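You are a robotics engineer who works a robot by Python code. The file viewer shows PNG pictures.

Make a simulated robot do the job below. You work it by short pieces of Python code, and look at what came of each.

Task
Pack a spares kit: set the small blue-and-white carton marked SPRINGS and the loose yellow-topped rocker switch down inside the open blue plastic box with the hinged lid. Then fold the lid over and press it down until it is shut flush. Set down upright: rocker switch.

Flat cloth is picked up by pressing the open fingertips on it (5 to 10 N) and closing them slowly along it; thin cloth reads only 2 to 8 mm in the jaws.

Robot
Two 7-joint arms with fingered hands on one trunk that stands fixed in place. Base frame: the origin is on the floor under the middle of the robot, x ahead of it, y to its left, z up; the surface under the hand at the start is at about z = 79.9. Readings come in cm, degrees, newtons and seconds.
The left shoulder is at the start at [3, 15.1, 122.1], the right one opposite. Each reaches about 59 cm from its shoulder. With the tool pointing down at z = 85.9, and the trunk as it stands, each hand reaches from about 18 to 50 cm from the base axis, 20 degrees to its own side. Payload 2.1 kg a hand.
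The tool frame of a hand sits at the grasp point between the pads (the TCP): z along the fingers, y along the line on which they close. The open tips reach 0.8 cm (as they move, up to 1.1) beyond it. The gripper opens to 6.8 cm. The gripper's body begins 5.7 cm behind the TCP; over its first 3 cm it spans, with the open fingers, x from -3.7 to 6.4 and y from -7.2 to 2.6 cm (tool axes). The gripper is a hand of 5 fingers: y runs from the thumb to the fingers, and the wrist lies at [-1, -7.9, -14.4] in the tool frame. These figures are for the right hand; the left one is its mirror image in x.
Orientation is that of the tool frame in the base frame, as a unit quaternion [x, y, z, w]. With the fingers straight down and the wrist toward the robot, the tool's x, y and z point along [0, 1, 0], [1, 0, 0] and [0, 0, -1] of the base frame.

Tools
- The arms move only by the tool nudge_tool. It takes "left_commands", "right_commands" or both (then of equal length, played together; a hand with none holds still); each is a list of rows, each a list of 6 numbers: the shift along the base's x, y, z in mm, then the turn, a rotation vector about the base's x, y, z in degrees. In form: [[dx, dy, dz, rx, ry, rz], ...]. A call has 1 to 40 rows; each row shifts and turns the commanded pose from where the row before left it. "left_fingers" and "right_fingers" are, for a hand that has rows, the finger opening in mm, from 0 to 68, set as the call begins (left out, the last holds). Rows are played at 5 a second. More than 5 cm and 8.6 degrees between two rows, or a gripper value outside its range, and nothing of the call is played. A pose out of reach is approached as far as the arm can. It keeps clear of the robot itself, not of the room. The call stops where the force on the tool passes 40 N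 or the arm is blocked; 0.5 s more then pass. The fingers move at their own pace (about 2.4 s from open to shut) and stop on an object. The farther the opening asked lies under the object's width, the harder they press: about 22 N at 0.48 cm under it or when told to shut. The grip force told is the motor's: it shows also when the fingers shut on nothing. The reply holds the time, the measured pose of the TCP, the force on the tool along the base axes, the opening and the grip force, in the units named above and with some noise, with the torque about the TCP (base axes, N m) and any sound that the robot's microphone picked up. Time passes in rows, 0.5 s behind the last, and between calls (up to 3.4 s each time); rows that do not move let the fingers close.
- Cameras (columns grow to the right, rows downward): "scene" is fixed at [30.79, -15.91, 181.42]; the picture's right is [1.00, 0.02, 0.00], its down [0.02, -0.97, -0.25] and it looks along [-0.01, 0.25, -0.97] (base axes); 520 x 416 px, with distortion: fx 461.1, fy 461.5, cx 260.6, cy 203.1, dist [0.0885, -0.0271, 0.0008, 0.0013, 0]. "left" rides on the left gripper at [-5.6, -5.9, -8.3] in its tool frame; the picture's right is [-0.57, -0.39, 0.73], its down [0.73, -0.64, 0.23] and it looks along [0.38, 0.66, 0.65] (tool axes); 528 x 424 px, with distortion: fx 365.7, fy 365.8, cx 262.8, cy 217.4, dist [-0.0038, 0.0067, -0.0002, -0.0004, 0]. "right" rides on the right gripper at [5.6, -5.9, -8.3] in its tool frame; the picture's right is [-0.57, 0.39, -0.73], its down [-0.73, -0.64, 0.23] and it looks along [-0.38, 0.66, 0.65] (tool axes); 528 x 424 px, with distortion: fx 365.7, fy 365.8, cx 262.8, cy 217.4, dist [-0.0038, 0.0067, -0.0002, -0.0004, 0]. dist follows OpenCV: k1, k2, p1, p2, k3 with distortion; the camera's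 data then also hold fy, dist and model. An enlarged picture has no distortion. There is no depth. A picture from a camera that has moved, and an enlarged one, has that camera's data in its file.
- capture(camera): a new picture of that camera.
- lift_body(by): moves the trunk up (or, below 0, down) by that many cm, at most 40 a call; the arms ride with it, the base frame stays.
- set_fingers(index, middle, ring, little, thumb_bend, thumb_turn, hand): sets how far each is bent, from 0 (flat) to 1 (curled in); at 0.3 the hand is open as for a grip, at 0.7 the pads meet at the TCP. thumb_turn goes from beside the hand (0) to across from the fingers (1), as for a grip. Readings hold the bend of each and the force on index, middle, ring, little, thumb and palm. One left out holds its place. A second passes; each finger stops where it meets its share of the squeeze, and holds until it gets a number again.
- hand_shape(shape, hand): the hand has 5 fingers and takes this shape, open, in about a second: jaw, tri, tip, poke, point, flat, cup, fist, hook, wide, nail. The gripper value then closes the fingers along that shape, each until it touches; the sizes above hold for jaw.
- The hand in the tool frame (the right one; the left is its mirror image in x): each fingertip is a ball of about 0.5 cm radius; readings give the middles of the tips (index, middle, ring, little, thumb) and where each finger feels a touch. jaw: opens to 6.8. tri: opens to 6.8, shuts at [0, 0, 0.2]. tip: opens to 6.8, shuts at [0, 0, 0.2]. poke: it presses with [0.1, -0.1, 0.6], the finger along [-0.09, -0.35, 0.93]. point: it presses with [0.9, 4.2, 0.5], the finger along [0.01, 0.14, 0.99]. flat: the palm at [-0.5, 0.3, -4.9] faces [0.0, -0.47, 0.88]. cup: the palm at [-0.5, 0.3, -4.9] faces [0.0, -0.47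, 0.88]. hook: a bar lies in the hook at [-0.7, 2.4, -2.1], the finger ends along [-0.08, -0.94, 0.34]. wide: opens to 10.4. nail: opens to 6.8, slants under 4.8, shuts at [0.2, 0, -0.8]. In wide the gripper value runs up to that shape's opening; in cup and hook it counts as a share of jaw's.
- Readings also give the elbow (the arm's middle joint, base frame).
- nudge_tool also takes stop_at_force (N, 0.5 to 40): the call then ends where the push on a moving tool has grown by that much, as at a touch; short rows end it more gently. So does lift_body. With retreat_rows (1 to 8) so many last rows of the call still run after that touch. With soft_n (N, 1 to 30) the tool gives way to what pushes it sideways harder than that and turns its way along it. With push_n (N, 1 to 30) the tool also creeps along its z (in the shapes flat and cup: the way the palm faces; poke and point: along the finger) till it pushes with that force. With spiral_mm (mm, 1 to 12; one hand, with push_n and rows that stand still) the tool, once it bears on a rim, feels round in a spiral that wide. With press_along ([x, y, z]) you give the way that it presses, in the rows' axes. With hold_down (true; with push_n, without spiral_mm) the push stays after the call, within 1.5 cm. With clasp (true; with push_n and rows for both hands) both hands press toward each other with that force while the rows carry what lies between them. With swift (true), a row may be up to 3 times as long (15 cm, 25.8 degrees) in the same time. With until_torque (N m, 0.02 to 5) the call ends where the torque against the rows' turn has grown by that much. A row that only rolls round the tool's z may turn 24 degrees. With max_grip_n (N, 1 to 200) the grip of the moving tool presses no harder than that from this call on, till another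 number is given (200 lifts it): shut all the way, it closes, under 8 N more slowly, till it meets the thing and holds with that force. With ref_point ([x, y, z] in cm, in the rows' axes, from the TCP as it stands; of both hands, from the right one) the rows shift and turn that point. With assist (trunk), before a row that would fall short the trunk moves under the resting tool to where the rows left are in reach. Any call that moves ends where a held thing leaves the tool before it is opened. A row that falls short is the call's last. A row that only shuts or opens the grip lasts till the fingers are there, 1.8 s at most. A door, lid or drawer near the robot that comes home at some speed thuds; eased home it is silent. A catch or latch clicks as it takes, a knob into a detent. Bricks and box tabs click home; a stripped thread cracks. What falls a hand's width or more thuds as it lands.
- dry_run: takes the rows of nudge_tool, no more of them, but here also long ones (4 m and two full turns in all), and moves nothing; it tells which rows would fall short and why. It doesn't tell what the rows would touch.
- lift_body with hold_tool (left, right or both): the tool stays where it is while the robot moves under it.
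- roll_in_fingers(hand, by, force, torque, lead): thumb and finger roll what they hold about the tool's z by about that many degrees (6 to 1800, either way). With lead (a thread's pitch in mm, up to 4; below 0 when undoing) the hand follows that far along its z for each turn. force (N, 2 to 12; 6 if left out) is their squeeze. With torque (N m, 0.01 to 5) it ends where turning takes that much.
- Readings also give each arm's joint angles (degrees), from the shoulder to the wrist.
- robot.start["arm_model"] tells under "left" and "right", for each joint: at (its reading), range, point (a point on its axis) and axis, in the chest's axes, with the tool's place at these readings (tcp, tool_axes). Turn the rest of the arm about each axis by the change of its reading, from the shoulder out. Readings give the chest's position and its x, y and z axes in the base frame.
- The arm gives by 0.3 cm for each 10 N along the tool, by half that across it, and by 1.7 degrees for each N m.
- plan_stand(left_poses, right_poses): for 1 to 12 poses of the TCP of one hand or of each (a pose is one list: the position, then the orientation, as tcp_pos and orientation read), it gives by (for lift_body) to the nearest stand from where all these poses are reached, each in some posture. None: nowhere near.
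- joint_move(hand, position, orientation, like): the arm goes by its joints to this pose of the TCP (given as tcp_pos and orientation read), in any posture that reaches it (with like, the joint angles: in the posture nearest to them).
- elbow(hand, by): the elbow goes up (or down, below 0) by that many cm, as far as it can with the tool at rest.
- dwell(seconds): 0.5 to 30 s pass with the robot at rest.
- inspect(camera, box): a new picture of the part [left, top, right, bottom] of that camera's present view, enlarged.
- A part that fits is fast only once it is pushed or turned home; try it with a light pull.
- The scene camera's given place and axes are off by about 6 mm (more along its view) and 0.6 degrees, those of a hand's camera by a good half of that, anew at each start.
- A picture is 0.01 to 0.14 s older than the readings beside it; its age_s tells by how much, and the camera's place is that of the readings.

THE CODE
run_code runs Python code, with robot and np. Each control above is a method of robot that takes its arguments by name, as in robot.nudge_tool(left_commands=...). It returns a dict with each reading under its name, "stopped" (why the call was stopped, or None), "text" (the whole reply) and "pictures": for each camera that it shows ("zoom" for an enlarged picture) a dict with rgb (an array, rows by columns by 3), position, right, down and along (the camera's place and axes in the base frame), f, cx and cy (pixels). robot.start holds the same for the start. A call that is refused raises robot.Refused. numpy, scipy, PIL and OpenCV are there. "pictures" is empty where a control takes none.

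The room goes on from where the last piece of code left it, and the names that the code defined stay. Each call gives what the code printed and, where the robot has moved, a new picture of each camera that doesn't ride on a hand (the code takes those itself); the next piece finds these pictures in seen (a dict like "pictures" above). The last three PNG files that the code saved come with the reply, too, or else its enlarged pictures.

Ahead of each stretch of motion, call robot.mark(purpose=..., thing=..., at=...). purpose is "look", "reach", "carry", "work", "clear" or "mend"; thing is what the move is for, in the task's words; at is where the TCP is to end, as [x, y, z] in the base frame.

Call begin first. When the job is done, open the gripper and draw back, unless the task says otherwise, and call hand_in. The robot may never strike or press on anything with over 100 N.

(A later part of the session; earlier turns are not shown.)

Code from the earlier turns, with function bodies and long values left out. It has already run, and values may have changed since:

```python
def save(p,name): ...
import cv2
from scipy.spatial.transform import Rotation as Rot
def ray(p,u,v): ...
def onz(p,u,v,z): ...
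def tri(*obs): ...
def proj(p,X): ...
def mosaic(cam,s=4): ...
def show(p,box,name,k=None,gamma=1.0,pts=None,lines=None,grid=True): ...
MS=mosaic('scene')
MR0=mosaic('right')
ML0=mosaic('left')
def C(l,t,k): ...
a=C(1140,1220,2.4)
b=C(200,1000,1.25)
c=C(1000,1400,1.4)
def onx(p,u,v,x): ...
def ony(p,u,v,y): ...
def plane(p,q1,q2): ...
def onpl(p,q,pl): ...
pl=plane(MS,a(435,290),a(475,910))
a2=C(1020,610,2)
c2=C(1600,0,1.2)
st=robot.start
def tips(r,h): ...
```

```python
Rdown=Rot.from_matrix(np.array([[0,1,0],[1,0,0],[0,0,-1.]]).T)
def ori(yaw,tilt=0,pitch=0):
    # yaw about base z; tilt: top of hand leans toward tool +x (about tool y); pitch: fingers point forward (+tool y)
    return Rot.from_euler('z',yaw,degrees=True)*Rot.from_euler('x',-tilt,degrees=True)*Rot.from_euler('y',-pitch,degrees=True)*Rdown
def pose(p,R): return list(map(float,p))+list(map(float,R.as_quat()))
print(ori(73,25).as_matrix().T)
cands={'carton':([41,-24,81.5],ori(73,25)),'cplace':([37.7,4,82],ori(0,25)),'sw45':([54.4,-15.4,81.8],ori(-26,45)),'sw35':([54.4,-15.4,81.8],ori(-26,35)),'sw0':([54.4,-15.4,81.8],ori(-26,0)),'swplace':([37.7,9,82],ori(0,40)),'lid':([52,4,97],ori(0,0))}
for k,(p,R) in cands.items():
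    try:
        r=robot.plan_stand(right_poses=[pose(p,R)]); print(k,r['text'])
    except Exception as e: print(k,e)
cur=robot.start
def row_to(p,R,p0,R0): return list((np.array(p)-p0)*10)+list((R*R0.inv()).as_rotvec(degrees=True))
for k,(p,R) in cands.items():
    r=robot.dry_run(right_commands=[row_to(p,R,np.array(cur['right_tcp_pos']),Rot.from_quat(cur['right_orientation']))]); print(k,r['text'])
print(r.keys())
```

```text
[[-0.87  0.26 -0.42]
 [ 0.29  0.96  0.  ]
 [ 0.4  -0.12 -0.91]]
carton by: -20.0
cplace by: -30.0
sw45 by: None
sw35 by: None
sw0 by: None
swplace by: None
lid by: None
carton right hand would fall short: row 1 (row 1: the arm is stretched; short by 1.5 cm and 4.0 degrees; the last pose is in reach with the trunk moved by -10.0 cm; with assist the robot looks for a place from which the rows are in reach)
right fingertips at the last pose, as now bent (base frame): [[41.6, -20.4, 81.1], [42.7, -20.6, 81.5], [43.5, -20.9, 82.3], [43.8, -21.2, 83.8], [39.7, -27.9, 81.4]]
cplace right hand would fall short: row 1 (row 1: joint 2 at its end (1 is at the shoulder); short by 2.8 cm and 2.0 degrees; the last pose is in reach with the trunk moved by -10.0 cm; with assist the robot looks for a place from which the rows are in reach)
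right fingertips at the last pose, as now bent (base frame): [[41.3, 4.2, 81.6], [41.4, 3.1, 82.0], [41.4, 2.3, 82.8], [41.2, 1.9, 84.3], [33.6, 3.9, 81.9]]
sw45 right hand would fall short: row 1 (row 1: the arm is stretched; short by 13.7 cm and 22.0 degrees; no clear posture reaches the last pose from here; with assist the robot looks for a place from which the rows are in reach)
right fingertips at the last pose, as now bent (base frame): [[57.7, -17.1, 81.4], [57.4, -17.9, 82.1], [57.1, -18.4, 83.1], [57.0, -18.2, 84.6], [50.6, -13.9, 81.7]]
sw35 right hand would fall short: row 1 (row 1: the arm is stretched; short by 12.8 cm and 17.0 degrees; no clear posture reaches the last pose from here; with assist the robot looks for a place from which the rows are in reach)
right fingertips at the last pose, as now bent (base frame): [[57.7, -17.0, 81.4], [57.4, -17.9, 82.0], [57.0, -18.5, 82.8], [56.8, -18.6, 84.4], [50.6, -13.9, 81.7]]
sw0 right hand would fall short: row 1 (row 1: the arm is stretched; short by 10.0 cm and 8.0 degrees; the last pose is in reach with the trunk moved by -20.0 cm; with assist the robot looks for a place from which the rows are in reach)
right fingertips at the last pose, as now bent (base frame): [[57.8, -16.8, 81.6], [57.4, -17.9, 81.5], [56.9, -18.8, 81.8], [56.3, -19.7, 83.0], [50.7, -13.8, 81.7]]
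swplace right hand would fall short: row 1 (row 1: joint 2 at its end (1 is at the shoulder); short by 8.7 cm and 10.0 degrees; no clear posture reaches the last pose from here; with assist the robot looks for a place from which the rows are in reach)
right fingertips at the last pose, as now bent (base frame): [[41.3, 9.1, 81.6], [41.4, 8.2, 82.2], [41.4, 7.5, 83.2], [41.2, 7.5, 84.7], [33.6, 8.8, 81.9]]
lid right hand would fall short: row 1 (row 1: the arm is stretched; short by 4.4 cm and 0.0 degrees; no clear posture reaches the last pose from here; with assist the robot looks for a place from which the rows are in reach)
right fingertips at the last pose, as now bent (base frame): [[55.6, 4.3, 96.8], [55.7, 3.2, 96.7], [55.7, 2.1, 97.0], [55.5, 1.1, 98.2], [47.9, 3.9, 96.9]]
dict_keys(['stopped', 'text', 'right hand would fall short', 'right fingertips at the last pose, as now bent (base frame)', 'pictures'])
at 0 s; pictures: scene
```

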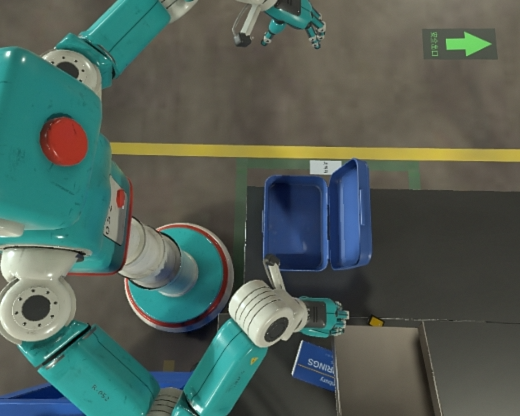

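```python
from scipy.optimize import least_squares
AM=robot.start['arm_model']
def fk(q,h='right',chest=None):
    m=AM[h]; R=np.eye(3); t=np.zeros(3); pts=[]
    for i in range(7):
        p=np.array(m['point'][i]); ax=np.array(m['axis'][i]); ax=ax/np.linalg.norm(ax)
        pts.append(R@p+t)
        Ri=cv2.Rodrigues(ax*np.radians(q[i]-m['at'][i]))[0]
        t=t+R@(p-Ri@p); R=R@Ri
    P=R@np.array(m['tcp'])+t; Rt=R@np.array(m['tool_axes']).T
    cp,cR=chest
    return cp+cR@P, cR@Rt, np.array(pts)@cR.T+cp
def chest_of(r,dz=0): return np.array(r['chest position'])+[0,0,dz],np.array(r['chest axes']).T
P,Rt,pts=fk(AM['right']['at'],chest=chest_of(st)); print(P,Rt,pts)
print('wrist in tool',Rt.T@(pts[5]-P),Rt.T@(pts[6]-P), np.linalg.norm(pts[3]-pts[1]),np.linalg.norm(pts[5]-pts[3]))
p0=np.array(st['right_tcp_pos']);R0_=Rot.from_quat(st['right_orientation'])
for x in (56,58,60,62,65,70):
    r=robot.dry_run(right_commands=[row_to([x,-15,82],ori(0,0,30),p0,R0_)]); print(x,r['text'].split('\n')[0])
show(MS,(0,0,2080,1664),'a.png',gamma=.7); show(MS,(800,950,1450,1450),'b.png',gamma=.8); show(MS,(600,0,1350,260),'c.png',gamma=.8)
```

```text
[ 38.48 -14.22 110.29] [[-0.  1.  0.]
 [ 1.  0. -0.]
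 [-0.  0. -1.]] [[  2.9   -9.16 122.2 ]
 [  2.9  -15.08 122.2 ]
 [  6.98 -19.9  120.44]
 [ 18.47 -29.76 117.15]
 [ 23.82 -25.93 119.32]
 [ 30.51 -15.21 124.65]
 [ 33.84 -15.21 120.27]]
wrist in tool [ -0.99  -7.93 -14.38] [-0.99 -4.61 -9.99] 21.986824157549286 20.311937587624797
56 right hand would fall short: row 1 (row 1: the arm is stretched; short by 8.5 cm and 7.0 degrees; the last pose is in reach with the trunk moved by -20.0 cm; with assist the robot looks for a place from which the rows are in reach)
58 right hand would fall short: row 1 (row 1: the arm is stretched; short by 10.2 cm and 9.0 degrees; the last pose is in reach with the trunk moved by -25.0 cm; with assist the robot looks for a place from which the rows are in reach)
60 right hand would fall short: row 1 (row 1: the arm is stretched; short by 11.8 cm and 11.0 degrees; the last pose is in reach with the trunk moved by -20.0 cm; with assist the robot looks for a place from which the rows are in reach)
62 right hand would fall short: row 1 (row 1: the arm is stretched; short by 13.6 cm and 12.0 degrees; the last pose is in reach with the trunk moved by -30.0 cm; with assist the robot looks for a place from which the rows are in reach)
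65 right hand would fall short: row 1 (row 1: the arm is stretched; short by 16.4 cm and 12.0 degrees; no clear posture reaches the last pose from here; with assist the robot looks for a place from which the rows are in reach)
70 right hand would fall short: row 1 (row 1: the arm is stretched; short by 21.0 cm and 15.0 degrees; no clear posture reaches the last pose from here; with assist the robot looks for a place from which the rows are in reach)
a.png origin 0 0 scale 0.481
b.png origin 800 950 scale 1.538
c.png origin 600 0 scale 1.333
at 0 s; pictures: scene, a.png, b.png, c.png
```

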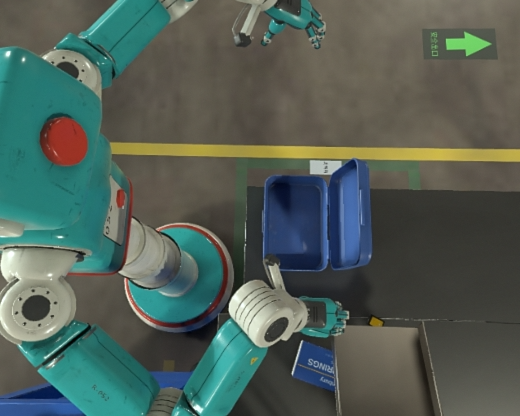

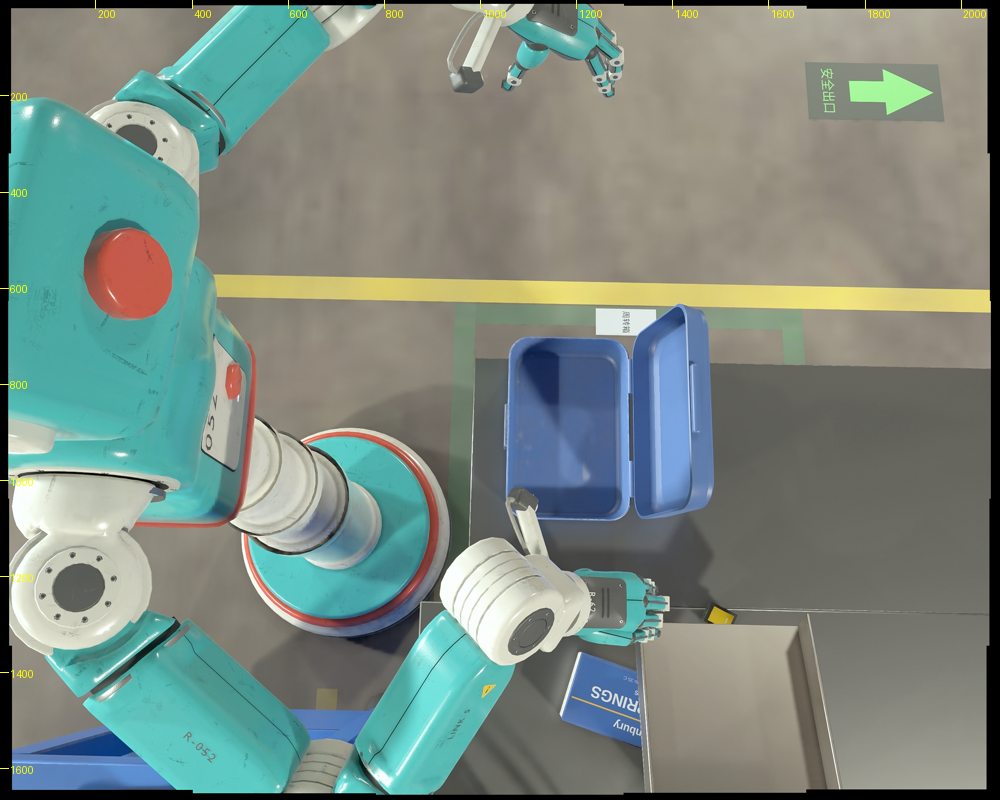

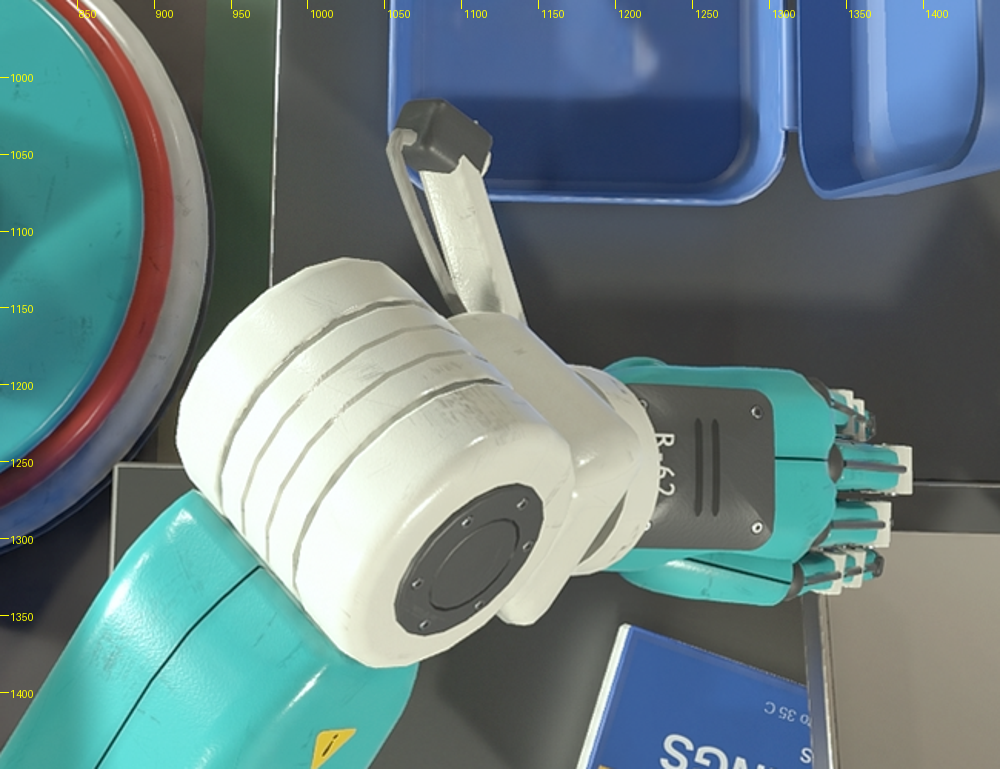

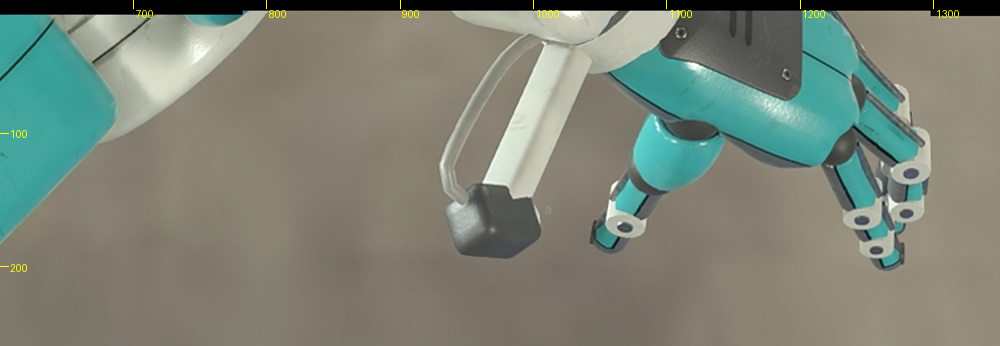

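```python
def seg(a,b,r0,r1=None,n=4):
    r1=r0 if r1 is None else r1
    return [list(np.array(a)*(1-t)+np.array(b)*t)+[r0*(1-t)+r1*t] for t in np.linspace(0,1,n)]
def hand_spheres(op=6.8):
    h=op/2+0.5; S=[];N=[]
    def add(n,l): S.extend(l);N.extend([n]*len(l))
    tz=0.3 if op<7 else 0.2-(op-7)*0.35
    for nm,x,xk,z,zk in (('idx',.4,1.0,0,-4.3),('mid',-.7,-.5,0.05,-4.7),('ring',-1.8,-1.9,-.3,-4.5),('lit',-2.8,-3.1,-1.3,-4.5)):
        pip=[(x+xk)/2,min(h+0.1,5)*0.6+1.6 if nm!='lit' else h*.55+.9,-2.2+z*.6]
        add(nm,seg([x,h,tz+z],pip,.55,.7)+seg(pip,[xk,1.7 if nm!='lit' else 1.2,zk],.7,.75))
    add('thumb',seg([0,-h,tz-.1],[0,-h*.5-1.2,-2.8],.55,.75)+seg([0,-h*.5-1.2,-2.8],[0,-2,-5.5],.8,1.3))
    for x in (-2.7,-1,.5):
        add('palm',seg([x,1.2,-5.2],[x*.8-.2,-3.3,-8.3],1.1,1.4,5))
    add('flange',[[-1,-4.4,-9.7,2.4],[-1,-5.8,-11.6,3.3]]); add('wrist',[[-1,-7.9,-14.4,4.2]])
    add('cam',[[5.9,-6.5,-8.9,1.4]]+seg([5.9,-6.5,-8.9],[1.5,-5.3,-11],.9))
    return np.array(S),N
def sdbox(P,c,R,hs):
    q=np.abs((P-c)@R)-hs; return np.linalg.norm(np.maximum(q,0),axis=1)+np.minimum(q.max(1),0)
def mk_env(cx0=44.2,cx1=61.3,ly=-16.3,lz=88.7,sl=25,bx=(31.2,44.7),by=(-5.9,14.6),bz=86,lid=110):
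    E={}
    d=np.array([0,-np.cos(np.radians(sl)),np.sin(np.radians(sl))]); n=np.array([0,d[2],-d[1]]); Rc=np.array([[1,0,0],d,n]).T
    o=np.array([(cx0+cx1)/2,ly,lz])
    E['chute']=(o+d*9.8+n*.15,Rc,np.array([(cx1-cx0)/2,9.8,.15]))
    for k,x in (('cw0',cx0+.15),('cw1',cx1-.15)): E[k]=(np.array([x,ly,lz])+d*9.8+n*1.6,Rc,np.array([.15,9.8,1.6]))
    I=np.eye(3); mx,my=np.mean(bx),np.mean(by); hx,hy=(bx[1]-bx[0])/2,(by[1]-by[0])/2; mz=(bz+79.9)/2; hz=(bz-79.9)/2
    E['bnear']=(np.array([bx[0]+.15,my,mz]),I,np.array([.15,hy,hz])); E['bfar']=(np.array([bx[1]-.15,my,mz]),I,np.array([.15,hy,hz]))
    E['bright']=(np.array([mx,by[0]+.15,mz]),I,np.array([hx,.15,hz])); E['bleft']=(np.array([mx,by[1]-.15,mz]),I,np.array([hx,.15,hz]))
    a=np.radians(lid); u=np.array([-np.cos(a),0,np.sin(a)]); w=np.array([np.sin(a),0,np.cos(a)])
    E['lid']=(np.array([bx[1]+.2,my,bz])+u*6.95+w*1.6,np.array([u,[0,1,0],w]).T,np.array([6.75,hy,1.6]))
    return E
ENV=mk_env()
def clear(p,R,op,env=None,extra=None,table=True):
    env=env or ENV; S,N=hand_spheres(op); P=np.array(p)+R.apply(S[:,:3]); rr=S[:,3]; N=list(N)
    if extra is not None: P=np.vstack([P,extra[:,:3]]); rr=np.r_[rr,extra[:,3]]; N+=['arm']*len(extra)
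    out={}
    for k,(c_,R_,hs) in env.items():
        d=sdbox(P,c_,R_,hs)-rr; i=d.argmin(); out[k]=(round(float(d[i]),1),N[i])
    if table: d=P[:,2]-rr-79.9; i=d.argmin(); out['table']=(round(float(d[i]),1),N[i])
    return sorted(out.items(),key=lambda kv:kv[1][0])
for s in (2,3):
  for t in (15,20,25,30,35):
    p=np.array([38.7,-23.2,81.2])+s*np.array([.956,-.295,0])
    print(s,t,clear(p,ori(73,t),9)[:3])
print()
for yaw in (-26,-15,0):
  for t in (10,20,30,40):
    for pi in (0,10,20,30):
        R=ori(yaw,t,pi); p=np.array([54.4,-15.4,82]); w=p+R.apply([-1,-7.9,-14.4])
        print(yaw,t,pi,w,round(np.linalg.norm(w-[3.5,-15.1,97]),1),clear(p,R,5,table=False)[:3])
```

```text
2 15 [('table', (1.1, 'idx')), ('chute', (3.8, 'palm')), ('cw0', (3.8, 'palm'))]
2 20 [('table', (1.1, 'idx')), ('chute', (3.9, 'palm')), ('cw0', (3.9, 'palm'))]
2 25 [('table', (1.0, 'idx')), ('chute', (4.1, 'palm')), ('cw0', (4.1, 'palm'))]
2 30 [('table', (1.0, 'idx')), ('chute', (4.3, 'palm')), ('cw0', (4.3, 'palm'))]
2 35 [('table', (0.9, 'idx')), ('chute', (4.5, 'lit')), ('cw0', (4.5, 'lit'))]
3 15 [('table', (1.1, 'idx')), ('chute', (3.2, 'flange')), ('cw0', (3.2, 'flange'))]
3 20 [('table', (1.1, 'idx')), ('chute', (3.6, 'palm')), ('cw0', (3.6, 'palm'))]
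3 25 [('table', (1.0, 'idx')), ('chute', (3.7, 'palm')), ('cw0', (3.7, 'palm'))]
3 30 [('table', (1.0, 'idx')), ('chute', (3.9, 'palm')), ('cw0', (3.9, 'palm'))]
3 35 [('table', (0.9, 'idx')), ('chute', (4.1, 'palm')), ('cw0', (4.1, 'palm'))]

-26 10 0 [ 47.96 -10.57  96.35] 44.7 [('chute', (-1.1, 'palm')), ('lid', (0.5, 'wrist')), ('cw0', (3.0, 'flange'))]
-26 10 10 [45.7  -9.78 94.79] 42.6 [('chute', (-0.7, 'palm')), ('lid', (-0.3, 'cam')), ('cw0', (1.7, 'flange'))]
-26 10 20 [43.69 -9.18 92.84] 40.8 [('lid', (-0.9, 'cam')), ('chute', (-0.4, 'palm')), ('cw0', (1.3, 'flange'))]
-26 10 30 [42.   -8.8  90.56] 39.5 [('lid', (-1.3, 'cam')), ('chute', (0.1, 'palm')), ('bright', (1.2, 'wrist'))]
-26 20 0 [49.05 -8.35 95.87] 46.1 [('lid', (-1.7, 'wrist')), ('chute', (-0.6, 'palm')), ('cw1', (4.4, 'palm'))]
-26 20 10 [46.67 -7.8  94.38] 43.9 [('lid', (-2.0, 'wrist')), ('chute', (-0.3, 'palm')), ('cw0', (3.4, 'flange'))]
-26 20 20 [44.51 -7.5  92.52] 42.0 [('lid', (-1.2, 'wrist')), ('chute', (-0.1, 'palm')), ('bfar', (2.5, 'wrist'))]
-26 20 30 [42.65 -7.47 90.35] 40.4 [('lid', (-1.0, 'cam')), ('chute', (0.2, 'palm')), ('bright', (0.4, 'wrist'))]
-26 30 0 [50.08 -6.24 94.97] 47.5 [('lid', (-3.9, 'wrist')), ('chute', (-0.1, 'palm')), ('cw1', (4.3, 'palm'))]
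-26 30 10 [47.59 -5.92 93.59] 45.2 [('lid', (-4.1, 'wrist')), ('chute', (0.2, 'palm')), ('bfar', (3.9, 'wrist'))]
-26 30 20 [45.3  -5.9  91.88] 43.1 [('lid', (-2.6, 'wrist')), ('chute', (0.6, 'palm')), ('bfar', (1.7, 'wrist'))]
-26 30 30 [43.27 -6.19 89.88] 41.4 [('lid', (-1.3, 'wrist')), ('bright', (-0.3, 'wrist')), ('bfar', (-0.1, 'wrist'))]
-26 40 0 [51.02 -4.31 93.67] 48.8 [('lid', (-4.3, 'wrist')), ('chute', (0.7, 'palm')), ('cw1', (4.2, 'palm'))]
-26 40 10 [48.43 -4.18 92.46] 46.5 [('lid', (-5.3, 'wrist')), ('chute', (1.0, 'lit')), ('bfar', (3.3, 'wrist'))]
-26 40 20 [46.02 -4.42 90.94] 44.3 [('lid', (-3.6, 'wrist')), ('bfar', (0.9, 'wrist')), ('bright', (1.0, 'wrist'))]
-26 40 30 [43.84 -5.01 89.17] 42.3 [('lid', (-2.1, 'wrist')), ('bfar', (-1.0, 'wrist')), ('bright', (-1.0, 'wrist'))]
-15 10 0 [ 47.16 -11.89  96.35] 43.8 [('chute', (-1.2, 'palm')), ('lid', (-0.6, 'cam')), ('cw0', (2.0, 'wrist'))]
-15 10 10 [ 44.79 -11.54  94.79] 41.5 [('chute', (-1.2, 'palm')), ('lid', (-0.8, 'cam')), ('cw0', (0.3, 'flange'))]
-15 10 20 [ 42.7  -11.34  92.84] 39.6 [('lid', (-0.9, 'cam')), ('chute', (-0.7, 'palm')), ('cw0', (-0.5, 'flange'))]
-15 10 30 [ 40.96 -11.29  90.56] 38.2 [('lid', (-0.8, 'cam')), ('chute', (-0.1, 'palm')), ('cw0', (0.1, 'flange'))]
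-15 20 0 [47.8  -9.51 95.87] 44.7 [('chute', (-0.7, 'palm')), ('lid', (-0.5, 'wrist')), ('cw0', (3.4, 'flange'))]
-15 20 10 [45.36 -9.42 94.38] 42.3 [('lid', (-1.3, 'cam')), ('chute', (-0.4, 'palm')), ('cw0', (1.9, 'flange'))]
-15 20 20 [43.19 -9.53 92.52] 40.3 [('lid', (-1.7, 'cam')), ('chute', (-0.2, 'palm')), ('cw0', (1.0, 'flange'))]
-15 20 30 [41.35 -9.86 90.35] 38.8 [('chute', (0.0, 'palm')), ('lid', (-0.0, 'cam')), ('bfar', (0.4, 'cam'))]
-15 30 0 [48.41 -7.24 94.97] 45.6 [('lid', (-2.9, 'wrist')), ('chute', (0.1, 'palm')), ('cw1', (4.2, 'ring'))]
-15 30 10 [45.9  -7.39 93.59] 43.2 [('lid', (-2.0, 'wrist')), ('chute', (0.3, 'palm')), ('bfar', (2.9, 'cam'))]
-15 30 20 [43.65 -7.81 91.88] 41.1 [('lid', (-0.8, 'cam')), ('chute', (0.5, 'palm')), ('bfar', (1.6, 'cam'))]
-15 30 30 [41.72 -8.49 89.88] 39.4 [('bfar', (0.5, 'cam')), ('bright', (0.5, 'wrist')), ('lid', (0.5, 'cam'))]
-15 40 0 [48.97 -5.15 93.67] 46.7 [('lid', (-4.9, 'wrist')), ('chute', (0.9, 'lit')), ('cw1', (4.2, 'ring'))]
-15 40 10 [46.4  -5.53 92.46] 44.2 [('lid', (-3.4, 'wrist')), ('chute', (1.1, 'lit')), ('bfar', (2.5, 'wrist'))]
-15 40 20 [44.08 -6.22 90.94] 42.0 [('lid', (-1.7, 'wrist')), ('bright', (0.7, 'wrist')), ('bfar', (0.8, 'wrist'))]
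-15 40 30 [42.06 -7.22 89.17] 40.1 [('bright', (-0.8, 'wrist')), ('lid', (-0.2, 'wrist')), ('bfar', (-0.0, 'wrist'))]
0 10 0 [ 46.5  -13.88  96.35] 43.0 [('chute', (-1.4, 'palm')), ('lid', (0.7, 'cam')), ('cw0', (1.0, 'wrist'))]
0 10 10 [ 44.12 -14.16  94.79] 40.7 [('chute', (-1.2, 'palm')), ('cw0', (-1.0, 'wrist')), ('lid', (1.0, 'cam'))]
0 10 20 [ 42.05 -14.5   92.84] 38.8 [('cw0', (-2.7, 'flange')), ('chute', (-1.5, 'palm')), ('lid', (1.2, 'cam'))]
0 10 30 [ 40.36 -14.91  90.56] 37.4 [('cw0', (-2.3, 'flange')), ('chute', (-2.1, 'flange')), ('bfar', (1.5, 'cam'))]
0 20 0 [ 46.5  -11.41  95.87] 43.2 [('chute', (-0.7, 'palm')), ('lid', (-0.5, 'cam')), ('cw0', (1.7, 'wrist'))]
0 20 10 [ 44.12 -11.96  94.38] 40.8 [('chute', (-0.6, 'palm')), ('cw0', (-0.2, 'flange')), ('lid', (-0.1, 'cam'))]
0 20 20 [ 42.05 -12.64  92.52] 38.9 [('cw0', (-1.4, 'flange')), ('chute', (-0.7, 'palm')), ('bfar', (0.5, 'cam'))]
0 20 30 [ 40.36 -13.43  90.35] 37.5 [('cw0', (-1.2, 'flange')), ('chute', (-0.9, 'flange')), ('bfar', (1.0, 'cam'))]
0 30 0 [46.5  -9.07 94.97] 43.5 [('lid', (-1.5, 'cam')), ('chute', (0.3, 'palm')), ('bfar', (1.9, 'cam'))]
0 30 10 [44.12 -9.86 93.59] 41.1 [('lid', (-0.8, 'cam')), ('chute', (0.3, 'palm')), ('bfar', (0.4, 'cam'))]
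0 30 20 [ 42.05 -10.85  91.88] 39.1 [('bfar', (0.0, 'cam')), ('bright', (0.0, 'cam')), ('cw0', (0.2, 'flange'))]
0 30 30 [ 40.36 -12.01  89.88] 37.7 [('cw0', (0.0, 'flange')), ('chute', (0.2, 'flange')), ('bfar', (0.8, 'cam'))]
0 40 0 [46.5  -6.91 93.67] 43.9 [('lid', (-2.7, 'wrist')), ('chute', (1.1, 'lit')), ('bfar', (1.8, 'cam'))]
0 40 10 [44.12 -7.93 92.46] 41.5 [('lid', (-0.6, 'wrist')), ('bfar', (0.4, 'cam')), ('bright', (0.4, 'cam'))]
0 40 20 [42.05 -9.2  90.94] 39.5 [('bfar', (-0.2, 'cam')), ('bright', (-0.2, 'cam')), ('chute', (1.1, 'lit'))]
0 40 30 [ 40.36 -10.69  89.17] 37.9 [('bfar', (0.7, 'cam')), ('bright', (0.7, 'cam')), ('chute', (1.1, 'lit'))]
at 0 s; pictures: none, as the robot has not moved
```

```python
show(MS,(0,1300,1000,1664),'a.png',gamma=.7); show(MR0,(440,780,660,960),'b.png',k=4.5,gamma=.5); show(MS,(1445,1235,1555,1315),'c.png',k=9,gamma=.5)
```

```text
a.png origin 0 1300 scale 1.0
b.png origin 440 780 scale 4.5
c.png origin 1445 1235 scale 9
at 0 s; pictures: a.png, b.png, c.png
```

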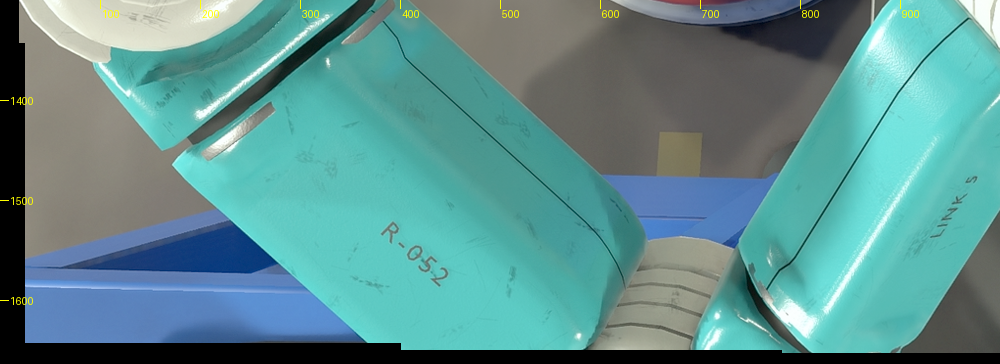

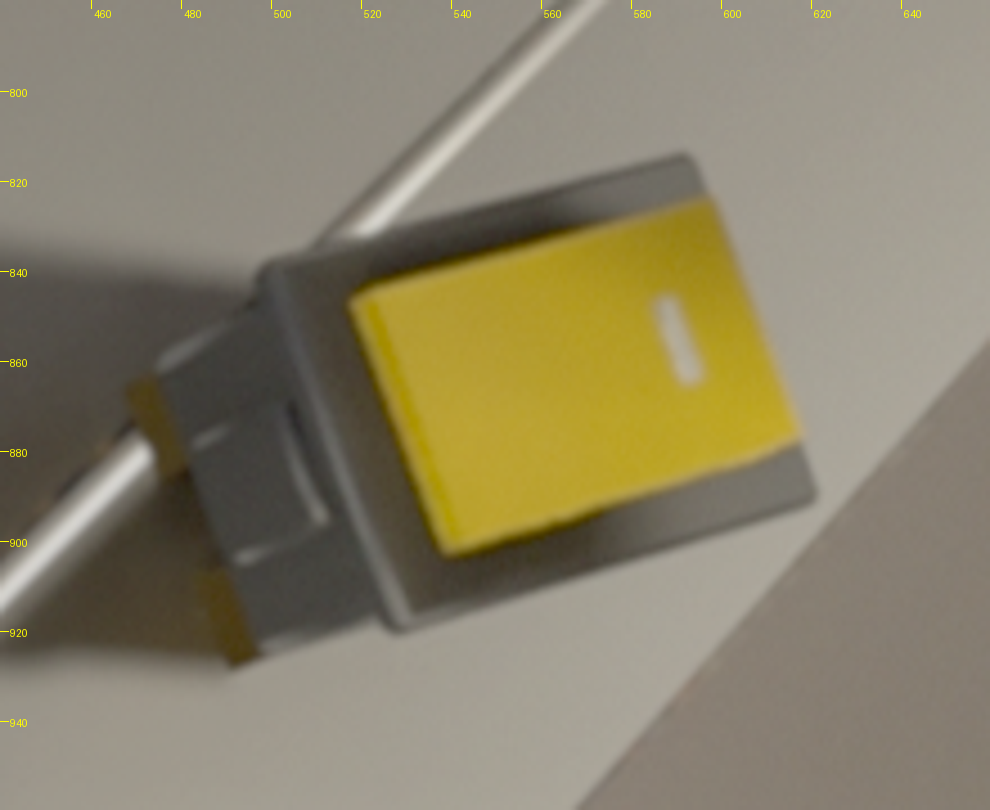

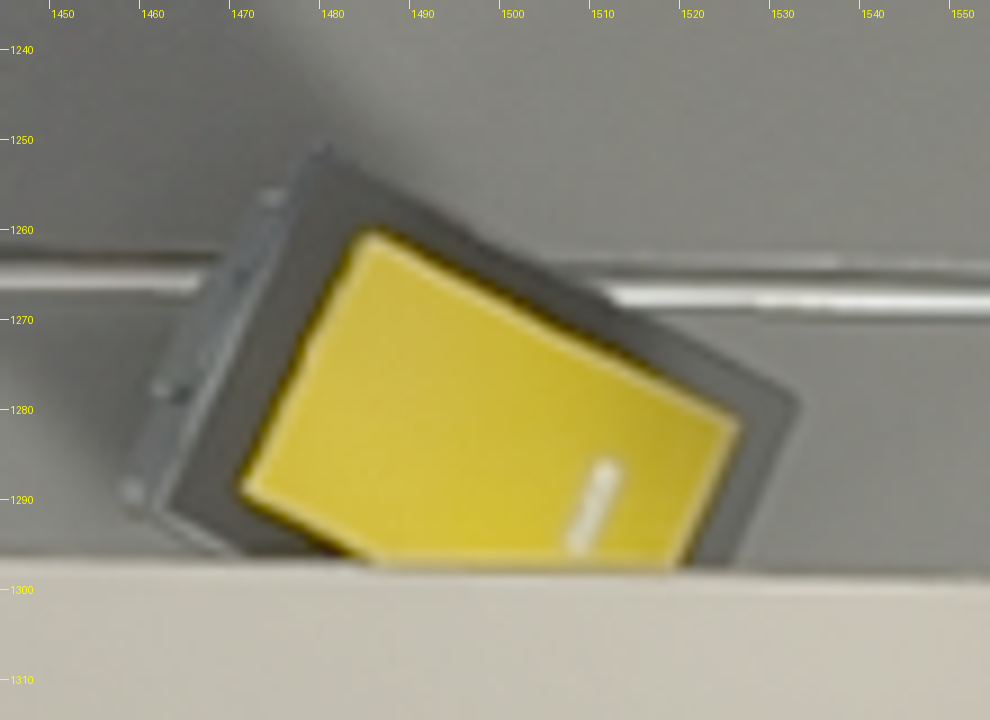

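```python
b3=C(440,780,4.5); c3=C(1445,1235,9)
print('feet',onz(MR0,*b3(125,385),79.9),onz(MR0,*b3(232,668),79.9))
for z in (82,82.5,83): print(z,[onz(MR0,*b3(*q),z) for q in [(272,263),(692,150),(820,498),(405,632)]],[onz(MS,*c3(*q),z) for q in [(322,145),(805,398),(160,510)]])
LAST=dict(robot.start)
def upd(r):
    global LAST
    for k,v in r.items():
        if k!='pictures': LAST[k]=v
    return r
def now(h='right'): return np.array(LAST[h+'_tcp_pos']),Rot.from_quat(LAST[h+'_orientation'])
def brief(r,h='right'):
    print('stopped',r['stopped']); print('\n'.join(l for l in r['text'].split('\n') if not l.startswith('left' if h=='right' else 'right')))
CMD={'right':(np.array(st['right_tcp_pos']),Rot.from_quat(st['right_orientation'])),'left':(np.array(st['left_tcp_pos']),Rot.from_quat(st['left_orientation']))}
from scipy.spatial.transform import Slerp
from scipy.interpolate import PchipInterpolator
def path(wps,start,vmax=3.0,wmax=7.5,ease=True):
    P=np.array([start[0]]+[w[0] for w in wps],float); Rs=Rot.concatenate([start[1]]+[w[1] for w in wps])
    dt=[max(np.linalg.norm(P[i+1]-P[i])/vmax,np.degrees((Rs[i+1]*Rs[i].inv()).magnitude())/wmax,1e-3) for i in range(len(P)-1)]
    T=np.r_[0,np.cumsum(dt)]; n=int(np.ceil(T[-1]))+(2 if ease else 0)
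    w=np.ones(n)
    if ease and n>=4: w[0]=w[-1]=.35; w[1]=w[-2]=.7
    ts=np.minimum(np.cumsum(w)/w.sum()*T[-1],T[-1])
    Ps=PchipInterpolator(T,P)(ts); RR=Slerp(T,Rs)(ts)
    rows=[];p,R=start
    for i in range(n):
        rows.append([float(v) for v in row_to(Ps[i],RR[i],np.array(p),R)]); p,R=Ps[i],RR[i]
    return rows,[(Ps[i],RR[i]) for i in range(n)]
def go(wps,h='right',fingers=None,vmax=3.0,wmax=7.5,dry=False,ease=True,**kw):
    rows,ps=path(wps,CMD[h],vmax,wmax,ease)
    if dry:
        print(len(rows),robot.dry_run(**{h+'_commands':rows})['text']); return ps
    a={h+'_commands':rows}
    if fingers is not None: a[h+'_fingers']=fingers
    r=upd(robot.nudge_tool(**a,**kw)); brief(r,h)
    CMD[h]=ps[-1] if r['stopped'] is None else now(h)
    return r
W1=[([38.3,-23.2,111.5],ori(73,12))]
ps=go(W1,dry=True)
for z in range(112,88,-3): print(z,clear([38.3,-23.2,z],ori(73,12),9)[:2])
```

```text
feet [ 54.   -14.67  79.9 ] [ 53.17 -16.36  79.9 ]
82 [array([ 54.12, -14.43,  82.  ]), array([ 56.85, -15.76,  82.  ]), array([ 55.79, -17.87,  82.  ]), array([ 53.04, -16.53,  82.  ])] [array([ 53.71, -13.67,  82.  ]), array([ 56.46, -15.04,  82.  ]), array([ 52.7 , -15.75,  82.  ])]
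82.5 [array([ 53.83, -14.34,  82.5 ]), array([ 56.52, -15.66,  82.5 ]), array([ 55.48, -17.74,  82.5 ]), array([ 52.77, -16.42,  82.5 ])] [array([ 53.6 , -13.68,  82.5 ]), array([ 56.34, -15.04,  82.5 ]), array([ 52.59, -15.75,  82.5 ])]
83 [array([ 53.54, -14.26,  83.  ]), array([ 56.19, -15.56,  83.  ]), array([ 55.17, -17.62,  83.  ]), array([ 52.49, -16.31,  83.  ])] [array([ 53.48, -13.69,  83.  ]), array([ 56.21, -15.04,  83.  ]), array([ 52.48, -15.75,  83.  ])]
12 every row is in reach
right fingertips at the last pose, as now bent (base frame): [[38.8, -19.6, 111.3], [39.9, -19.8, 111.4], [40.9, -20.1, 111.9], [41.5, -20.5, 113.3], [36.9, -27.0, 111.4]]
112 [('cw0', (14.9, 'thumb')), ('chute', (17.5, 'thumb'))]
109 [('cw0', (12.6, 'thumb')), ('chute', (15.1, 'thumb'))]
106 [('cw0', (10.5, 'thumb')), ('chute', (12.7, 'thumb'))]
103 [('cw0', (8.7, 'thumb')), ('chute', (10.6, 'thumb'))]
100 [('cw0', (7.0, 'ring')), ('chute', (8.8, 'thumb'))]
97 [('cw0', (4.6, 'ring')), ('chute', (7.2, 'ring'))]
94 [('cw0', (2.8, 'ring')), ('chute', (4.8, 'ring'))]
91 [('cw0', (1.6, 'lit')), ('chute', (2.8, 'ring'))]
at 0 s; pictures: scene
```

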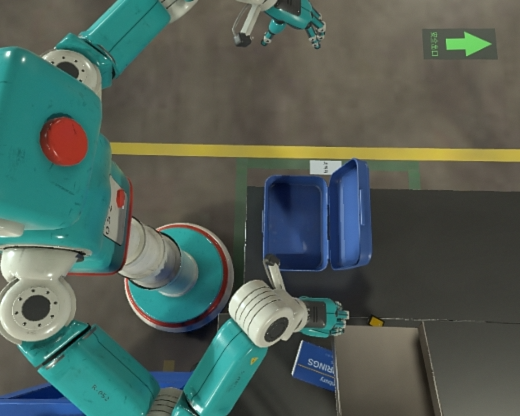

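```python
robot.mark(purpose='reach',thing='carton marked SPRINGS',at=[41.3,-24.0,81.3])
r=upd(robot.hand_shape(shape='wide',hand='right'))
r=go([([37.5,-23.0,110.1],ori(73,12))],fingers=90)
ST1=dict(LAST)
r=robot.capture(camera='right'); save(r['pictures']['right'],'a.png')
```

```text
stopped None
clock: 4.4
right_tcp_pos: [37.27, -23.03, 110.02]
right_orientation: [0.147, 0.983, -0.013, 0.104]
right_wrist_force: [-0.6, -0.2, 0.2]
right_torque: [0.0, -0.01, -0.03]
right_opening: 8.92
right_finger_force: 0.1
right_shape: wide
right_bend: [0.2, 0.21, 0.19, 0.09, 0.0, 1.0]
right_finger forces: [0.0, 0.0, 0.1, 0.1, 0.0, 0.1]
right_fingertips: [[0.36, 4.96, -0.48], [-0.68, 4.99, -0.35], [-1.77, 5.01, -0.54], [-2.82, 4.71, -2.03], [0.05, -4.99, -0.46]]
right_joint angles: [63.0, 63.7, -42.7, 89.8, 100.3, -78.6, -56.8]
right_elbow: [13.77, -33.53, 118.22]
right joints allow a turn about the tool's z of: [200.0, -120.0]
trunk travel left (down, up): [-46.1, 44.3]
chest position: [1.38, 0.03, 122.1]
chest axes: [[0.9989, 0.0, -0.0468], [0.0, 1.0, 0.0002], [0.0468, -0.0002, 0.9989]]
at 4 s; pictures: scene, a.png
```

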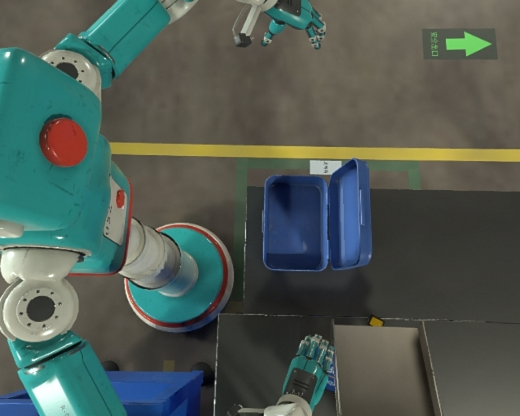

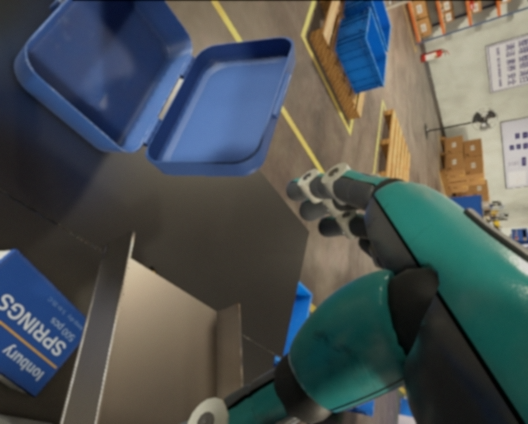

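```python
MR1=mosaic('right'); MS1=mosaic('scene')
show(MR1,(0,850,1100,1696),'a.png',k=.95,gamma=.55); show(MR1,(0,0,1250,760),'b.png',k=.85,gamma=.65); show(MS1,(850,1220,1750,1664),'c.png',k=1.2,gamma=.8)
```

```text
a.png origin 0 850 scale 0.95
b.png origin 0 0 scale 0.85
c.png origin 850 1220 scale 1.2
at 4 s; pictures: a.png, b.png, c.png
```

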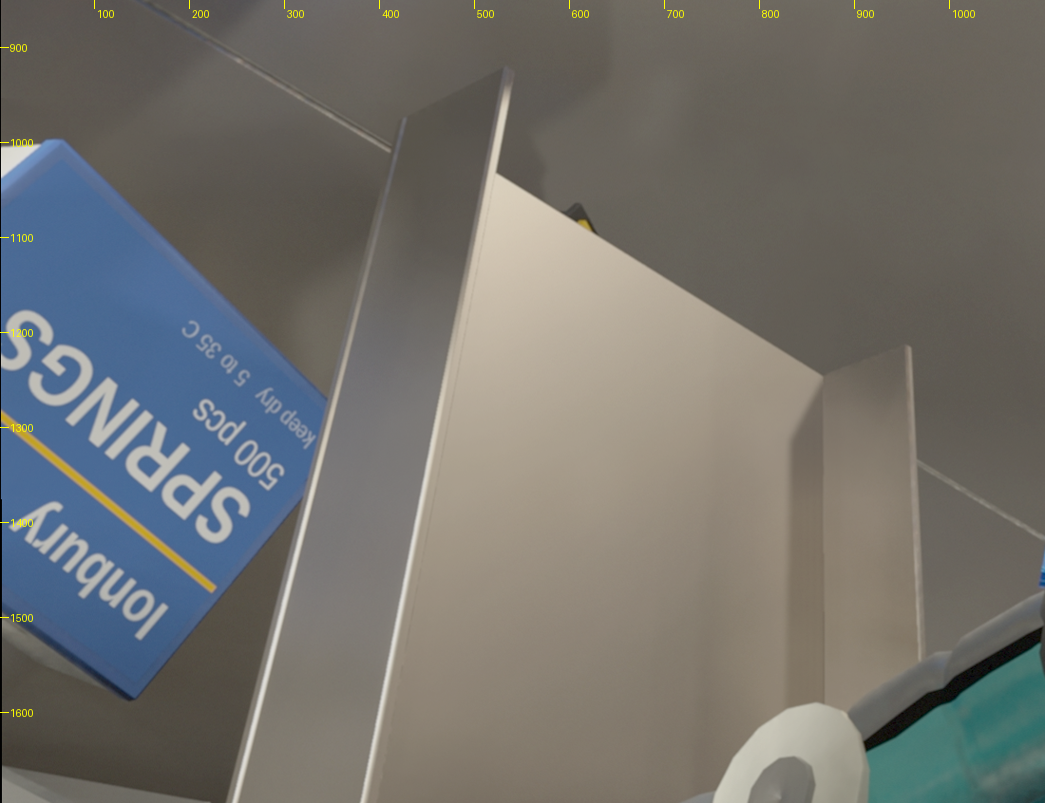

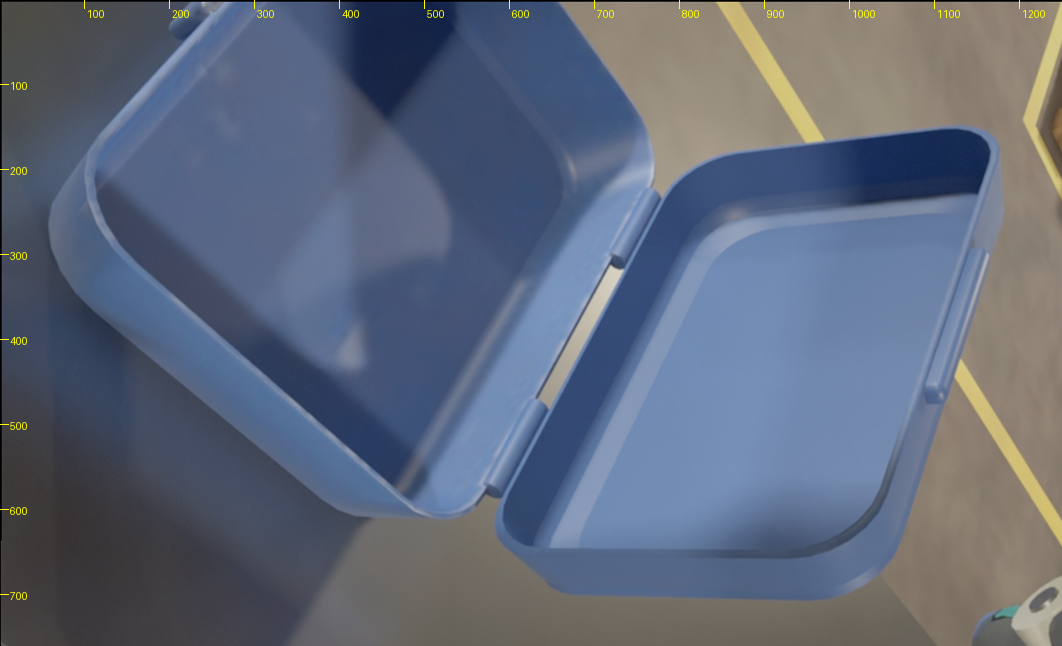

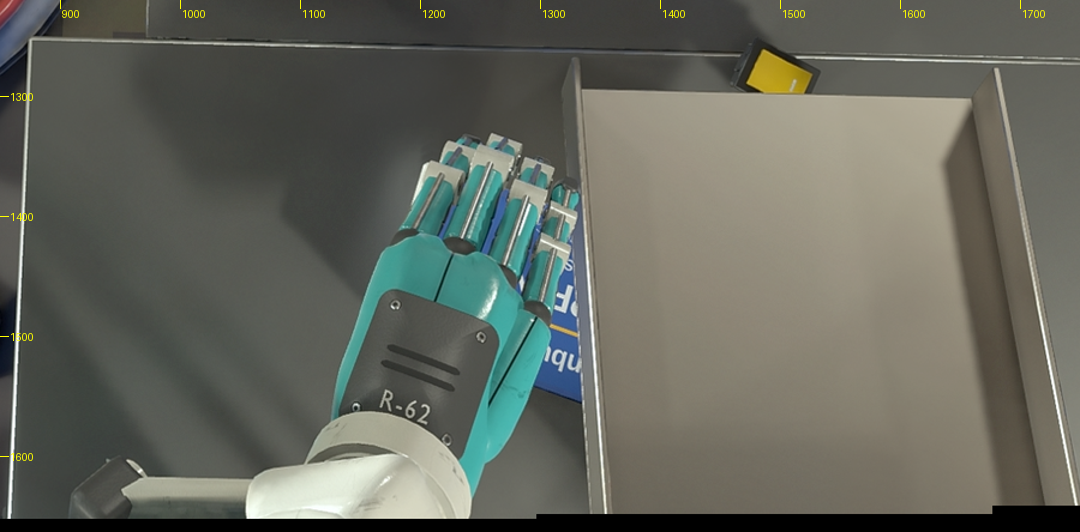

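```python
a4=C(0,850,.95); b4=C(0,0,.85); c4=C(850,1220,1.2); cl=C(800,650,.8); as_=C(900,0,1)
V={'S':MS,'S1':MS1,'R0':MR0,'R1':MR1,'L0':ML0}
F={
'cw0top':{'R0':b(305,87),'R1':a4(508,67),'S1':c4(576,58)},
'cw0bot':{'R0':b(271,169),'R1':a4(402,118),'S1':c4(563,90)},
'cw1top':{'R0':(850,623),'R1':a4(908,346),'S1':c4(997,68)},
'cw1in':{'R0':(807,692),'R1':a4(823,376),'S1':c4(973,99)},
'c_nl':{'R0':b(118,542),'R1':a4(58,137),'S':a(168,326)},
'c_nr':{'R0':b(322,874),'S':a(66,663)},
'c_fr':{'R0':b(718,490),'R1':a4(134,702)},
'or_f':{'R0':b(639,423),'R1':a4(214,590)},
'or_n':{'R0':b(278,742),'S':a(119,549)},
'C':{'R0':b(397,404),'R1':a4(191,329),'S':a(385,458)},
'h1':{'S':a2(588,850),'R1':b4(493,491)},
'h3':{'S':a2(583,418),'R1':b4(617,262)},
'tabL':{'S':a2(850,300),'R1':b4(984,256),'L0':c2(505,243)},
'tabR':{'S':a2(861,576),'R1':b4(938,394)},
'sw_nl':{'S':c3(322,145),'R0':b3(272,263),'R1':a4(579,203)},
'sw_fl':{'S':c3(805,398),'R0':b3(692,150)},
'sw_nr':{'S':c3(160,510),'R0':b3(405,632)},
'cb_l':{'S':a(153,325),'R0':b(40,541)},
'cb_r':{'S':a(57,635),'R0':b(221,834)},
'arrow':{'S':as_(1041,193),'L0':cl(248,356)},
'arrow2':{'S':as_(945,239),'L0':cl(303,385)},
'lab1':{'S':a2(438,62),'L0':cl(930,582)},
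'lab2':{'S':a2(689,68),'L0':cl(826,470)},
'lab3':{'S':a2(439,173),'L0':cl(982,542)},
}
ZP={'cb_l':(79.95,.1),'cb_r':(79.95,.1),'arrow':(0,.1),'arrow2':(0,.1),'lab1':(0,.1),'lab2':(0,.1),'lab3':(0,.1)}
tr=tips(st,'right'); tl=tips(st,'left')
KN=[('R0',tr[0],(1100,843),8),('R0',tr[1],(1158,922),8),('R0',tr[2],(1235,989),10),('R0',tr[4],(712,1640),15),
    ('L0',tl[0],cl(156,116),8),('L0',tl[1],cl(110,182),8),('L0',tl[2],cl(49,234),10),('S',tl[4],(1055,178),2),('S',tl[0],(1265,191),2)]
CI={'scene':0,'right':1,'left':2}
def corr(p,e=None):
    e=CAL if e is None else e
    e=e[6*CI[p['cam']]:][:6]; A=np.array([p['right'],p['down'],p['along']]).T
    A2=A@Rot.from_rotvec(np.radians(e[3:])).as_matrix(); q=dict(p)
    q.update(position=np.array(p['position'])+A@e[:3],right=A2[:,0],down=A2[:,1],along=A2[:,2]); return q
def BA(verbose=True):
    global CAL,PT,VC
    names=list(F); X0=np.array([tri(*[(V[k],*uv) for k,uv in F[n].items()])[0] for n in names]); vs=list(V); nv=len(vs)
    def views(x):
        Vc={k:corr(p,x[:18]) for k,p in V.items()}
        for i,k in enumerate(vs):
            if V[k]['cam']!='scene':
                w=x[18+6*i:24+6*i]; Rr=Rot.from_rotvec(np.radians(w[3:])).as_matrix()
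                Vc[k]['position']=Vc[k]['position']+w[:3]
                for ax in ('right','down','along'): Vc[k][ax]=Rr@Vc[k][ax]
        return Vc
    def res(x):
        Vc=views(x); X=x[18+6*nv:].reshape(-1,3)
        r=list(x[:18]/np.array([.5,.5,.9,.5,.5,.5]+[.3,.3,.4,.3,.3,.3]*2))+list(x[18:18+6*nv]/.04)
        for n,P in zip(names,X):
            for k,uv in F[n].items(): r+=list((proj(Vc[k],P)-uv)/(1.2 if k[0]=='S' else 2.5))
            if n in ZP: r.append((P[2]-ZP[n][0])/ZP[n][1])
        for k,P,uv,s in KN: r+=list((proj(Vc[k],P)-uv)/s)
        return np.array(r)
    s=least_squares(res,np.r_[np.zeros(18+6*nv),X0.ravel()],loss='soft_l1')
    CAL=s.x[:18]; PT=dict(zip(names,s.x[18+6*nv:].reshape(-1,3))); VC=views(s.x)
    print('cost',s.cost,'\n',CAL.reshape(3,6))
    if verbose:
        for n in names: print(n,PT[n],{k:round(float(np.linalg.norm(proj(VC[k],PT[n])-uv)),1) for k,uv in F[n].items()})
BA()
```

```text
cost 18.9087815360217 
 [[ 0.33 -0.12 -0.1  -0.12 -0.1  -0.02]
 [ 0.1  -0.33 -0.73  0.   -0.23  0.38]
 [ 0.02  0.39 -0.67 -0.01  0.09  0.15]]
cw0top [ 44.71 -14.91  90.63] {'R0': 2.8, 'R1': 2.9, 'S1': 0.2}
cw0bot [ 44.6  -16.16  87.58] {'R0': 0.6, 'R1': 1.3, 'S1': 0.3}
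cw1top [ 61.42 -14.93  90.69] {'R0': 1.7, 'R1': 1.5, 'S1': 0.4}
cw1in [ 61.37 -16.12  87.68] {'R0': 0.8, 'R1': 1.5, 'S1': 0.6}
c_nl [ 39.5  -19.29  84.32] {'R0': 1.6, 'R1': 1.8, 'S': 0.2}
c_nr [ 37.36 -26.04  84.27] {'R0': 1.1, 'S': 0.8}
c_fr [ 47.1  -29.06  84.35] {'R0': 0.7, 'R1': 0.6}
or_f [ 47.08 -26.58  85.1 ] {'R0': 18.5, 'R1': 3.4}
or_n [ 38.48 -23.74  84.61] {'R0': 0.4, 'S': 0.2}
C [ 44.03 -21.79  84.58] {'R0': 0.8, 'R1': 0.3, 'S': 0.6}
h1 [44.98 -2.91 84.36] {'S': 0.0, 'R1': 0.1}
h3 [45.    8.86 84.3 ] {'S': 0.1, 'R1': 0.3}
tabL [49.34  8.33 98.18] {'S': 0.4, 'R1': 0.6, 'L0': 0.4}
tabR [49.41  1.75 98.06] {'S': 0.1, 'R1': 0.3}
sw_nl [ 53.75 -13.75  82.73] {'S': 0.3, 'R0': 1.2, 'R1': 0.5}
sw_fl [ 56.49 -15.1   82.7 ] {'S': 0.4, 'R0': 1.1}
sw_nr [ 52.74 -15.84  82.65] {'S': 0.1, 'R0': 0.3}
cb_l [ 39.55 -19.46  79.98] {'S': 0.8, 'R0': 1.6}
cb_r [ 37.48 -25.93  79.97] {'S': 0.4, 'R0': 0.9}
arrow [127.79 103.39  -0.  ] {'S': 0.1, 'L0': 0.5}
arrow2 [116.66  97.43  -0.  ] {'S': 0.1, 'L0': 0.7}
lab1 [49.76 49.15  0.  ] {'S': 0.1, 'L0': 0.2}
lab2 [62.81 49.14 -0.  ] {'S': 0.2, 'L0': 0.6}
lab3 [49.8  43.11  0.  ] {'S': 0.1, 'L0': 0.3}
at 4 s; pictures: none, as the robot has not moved
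```

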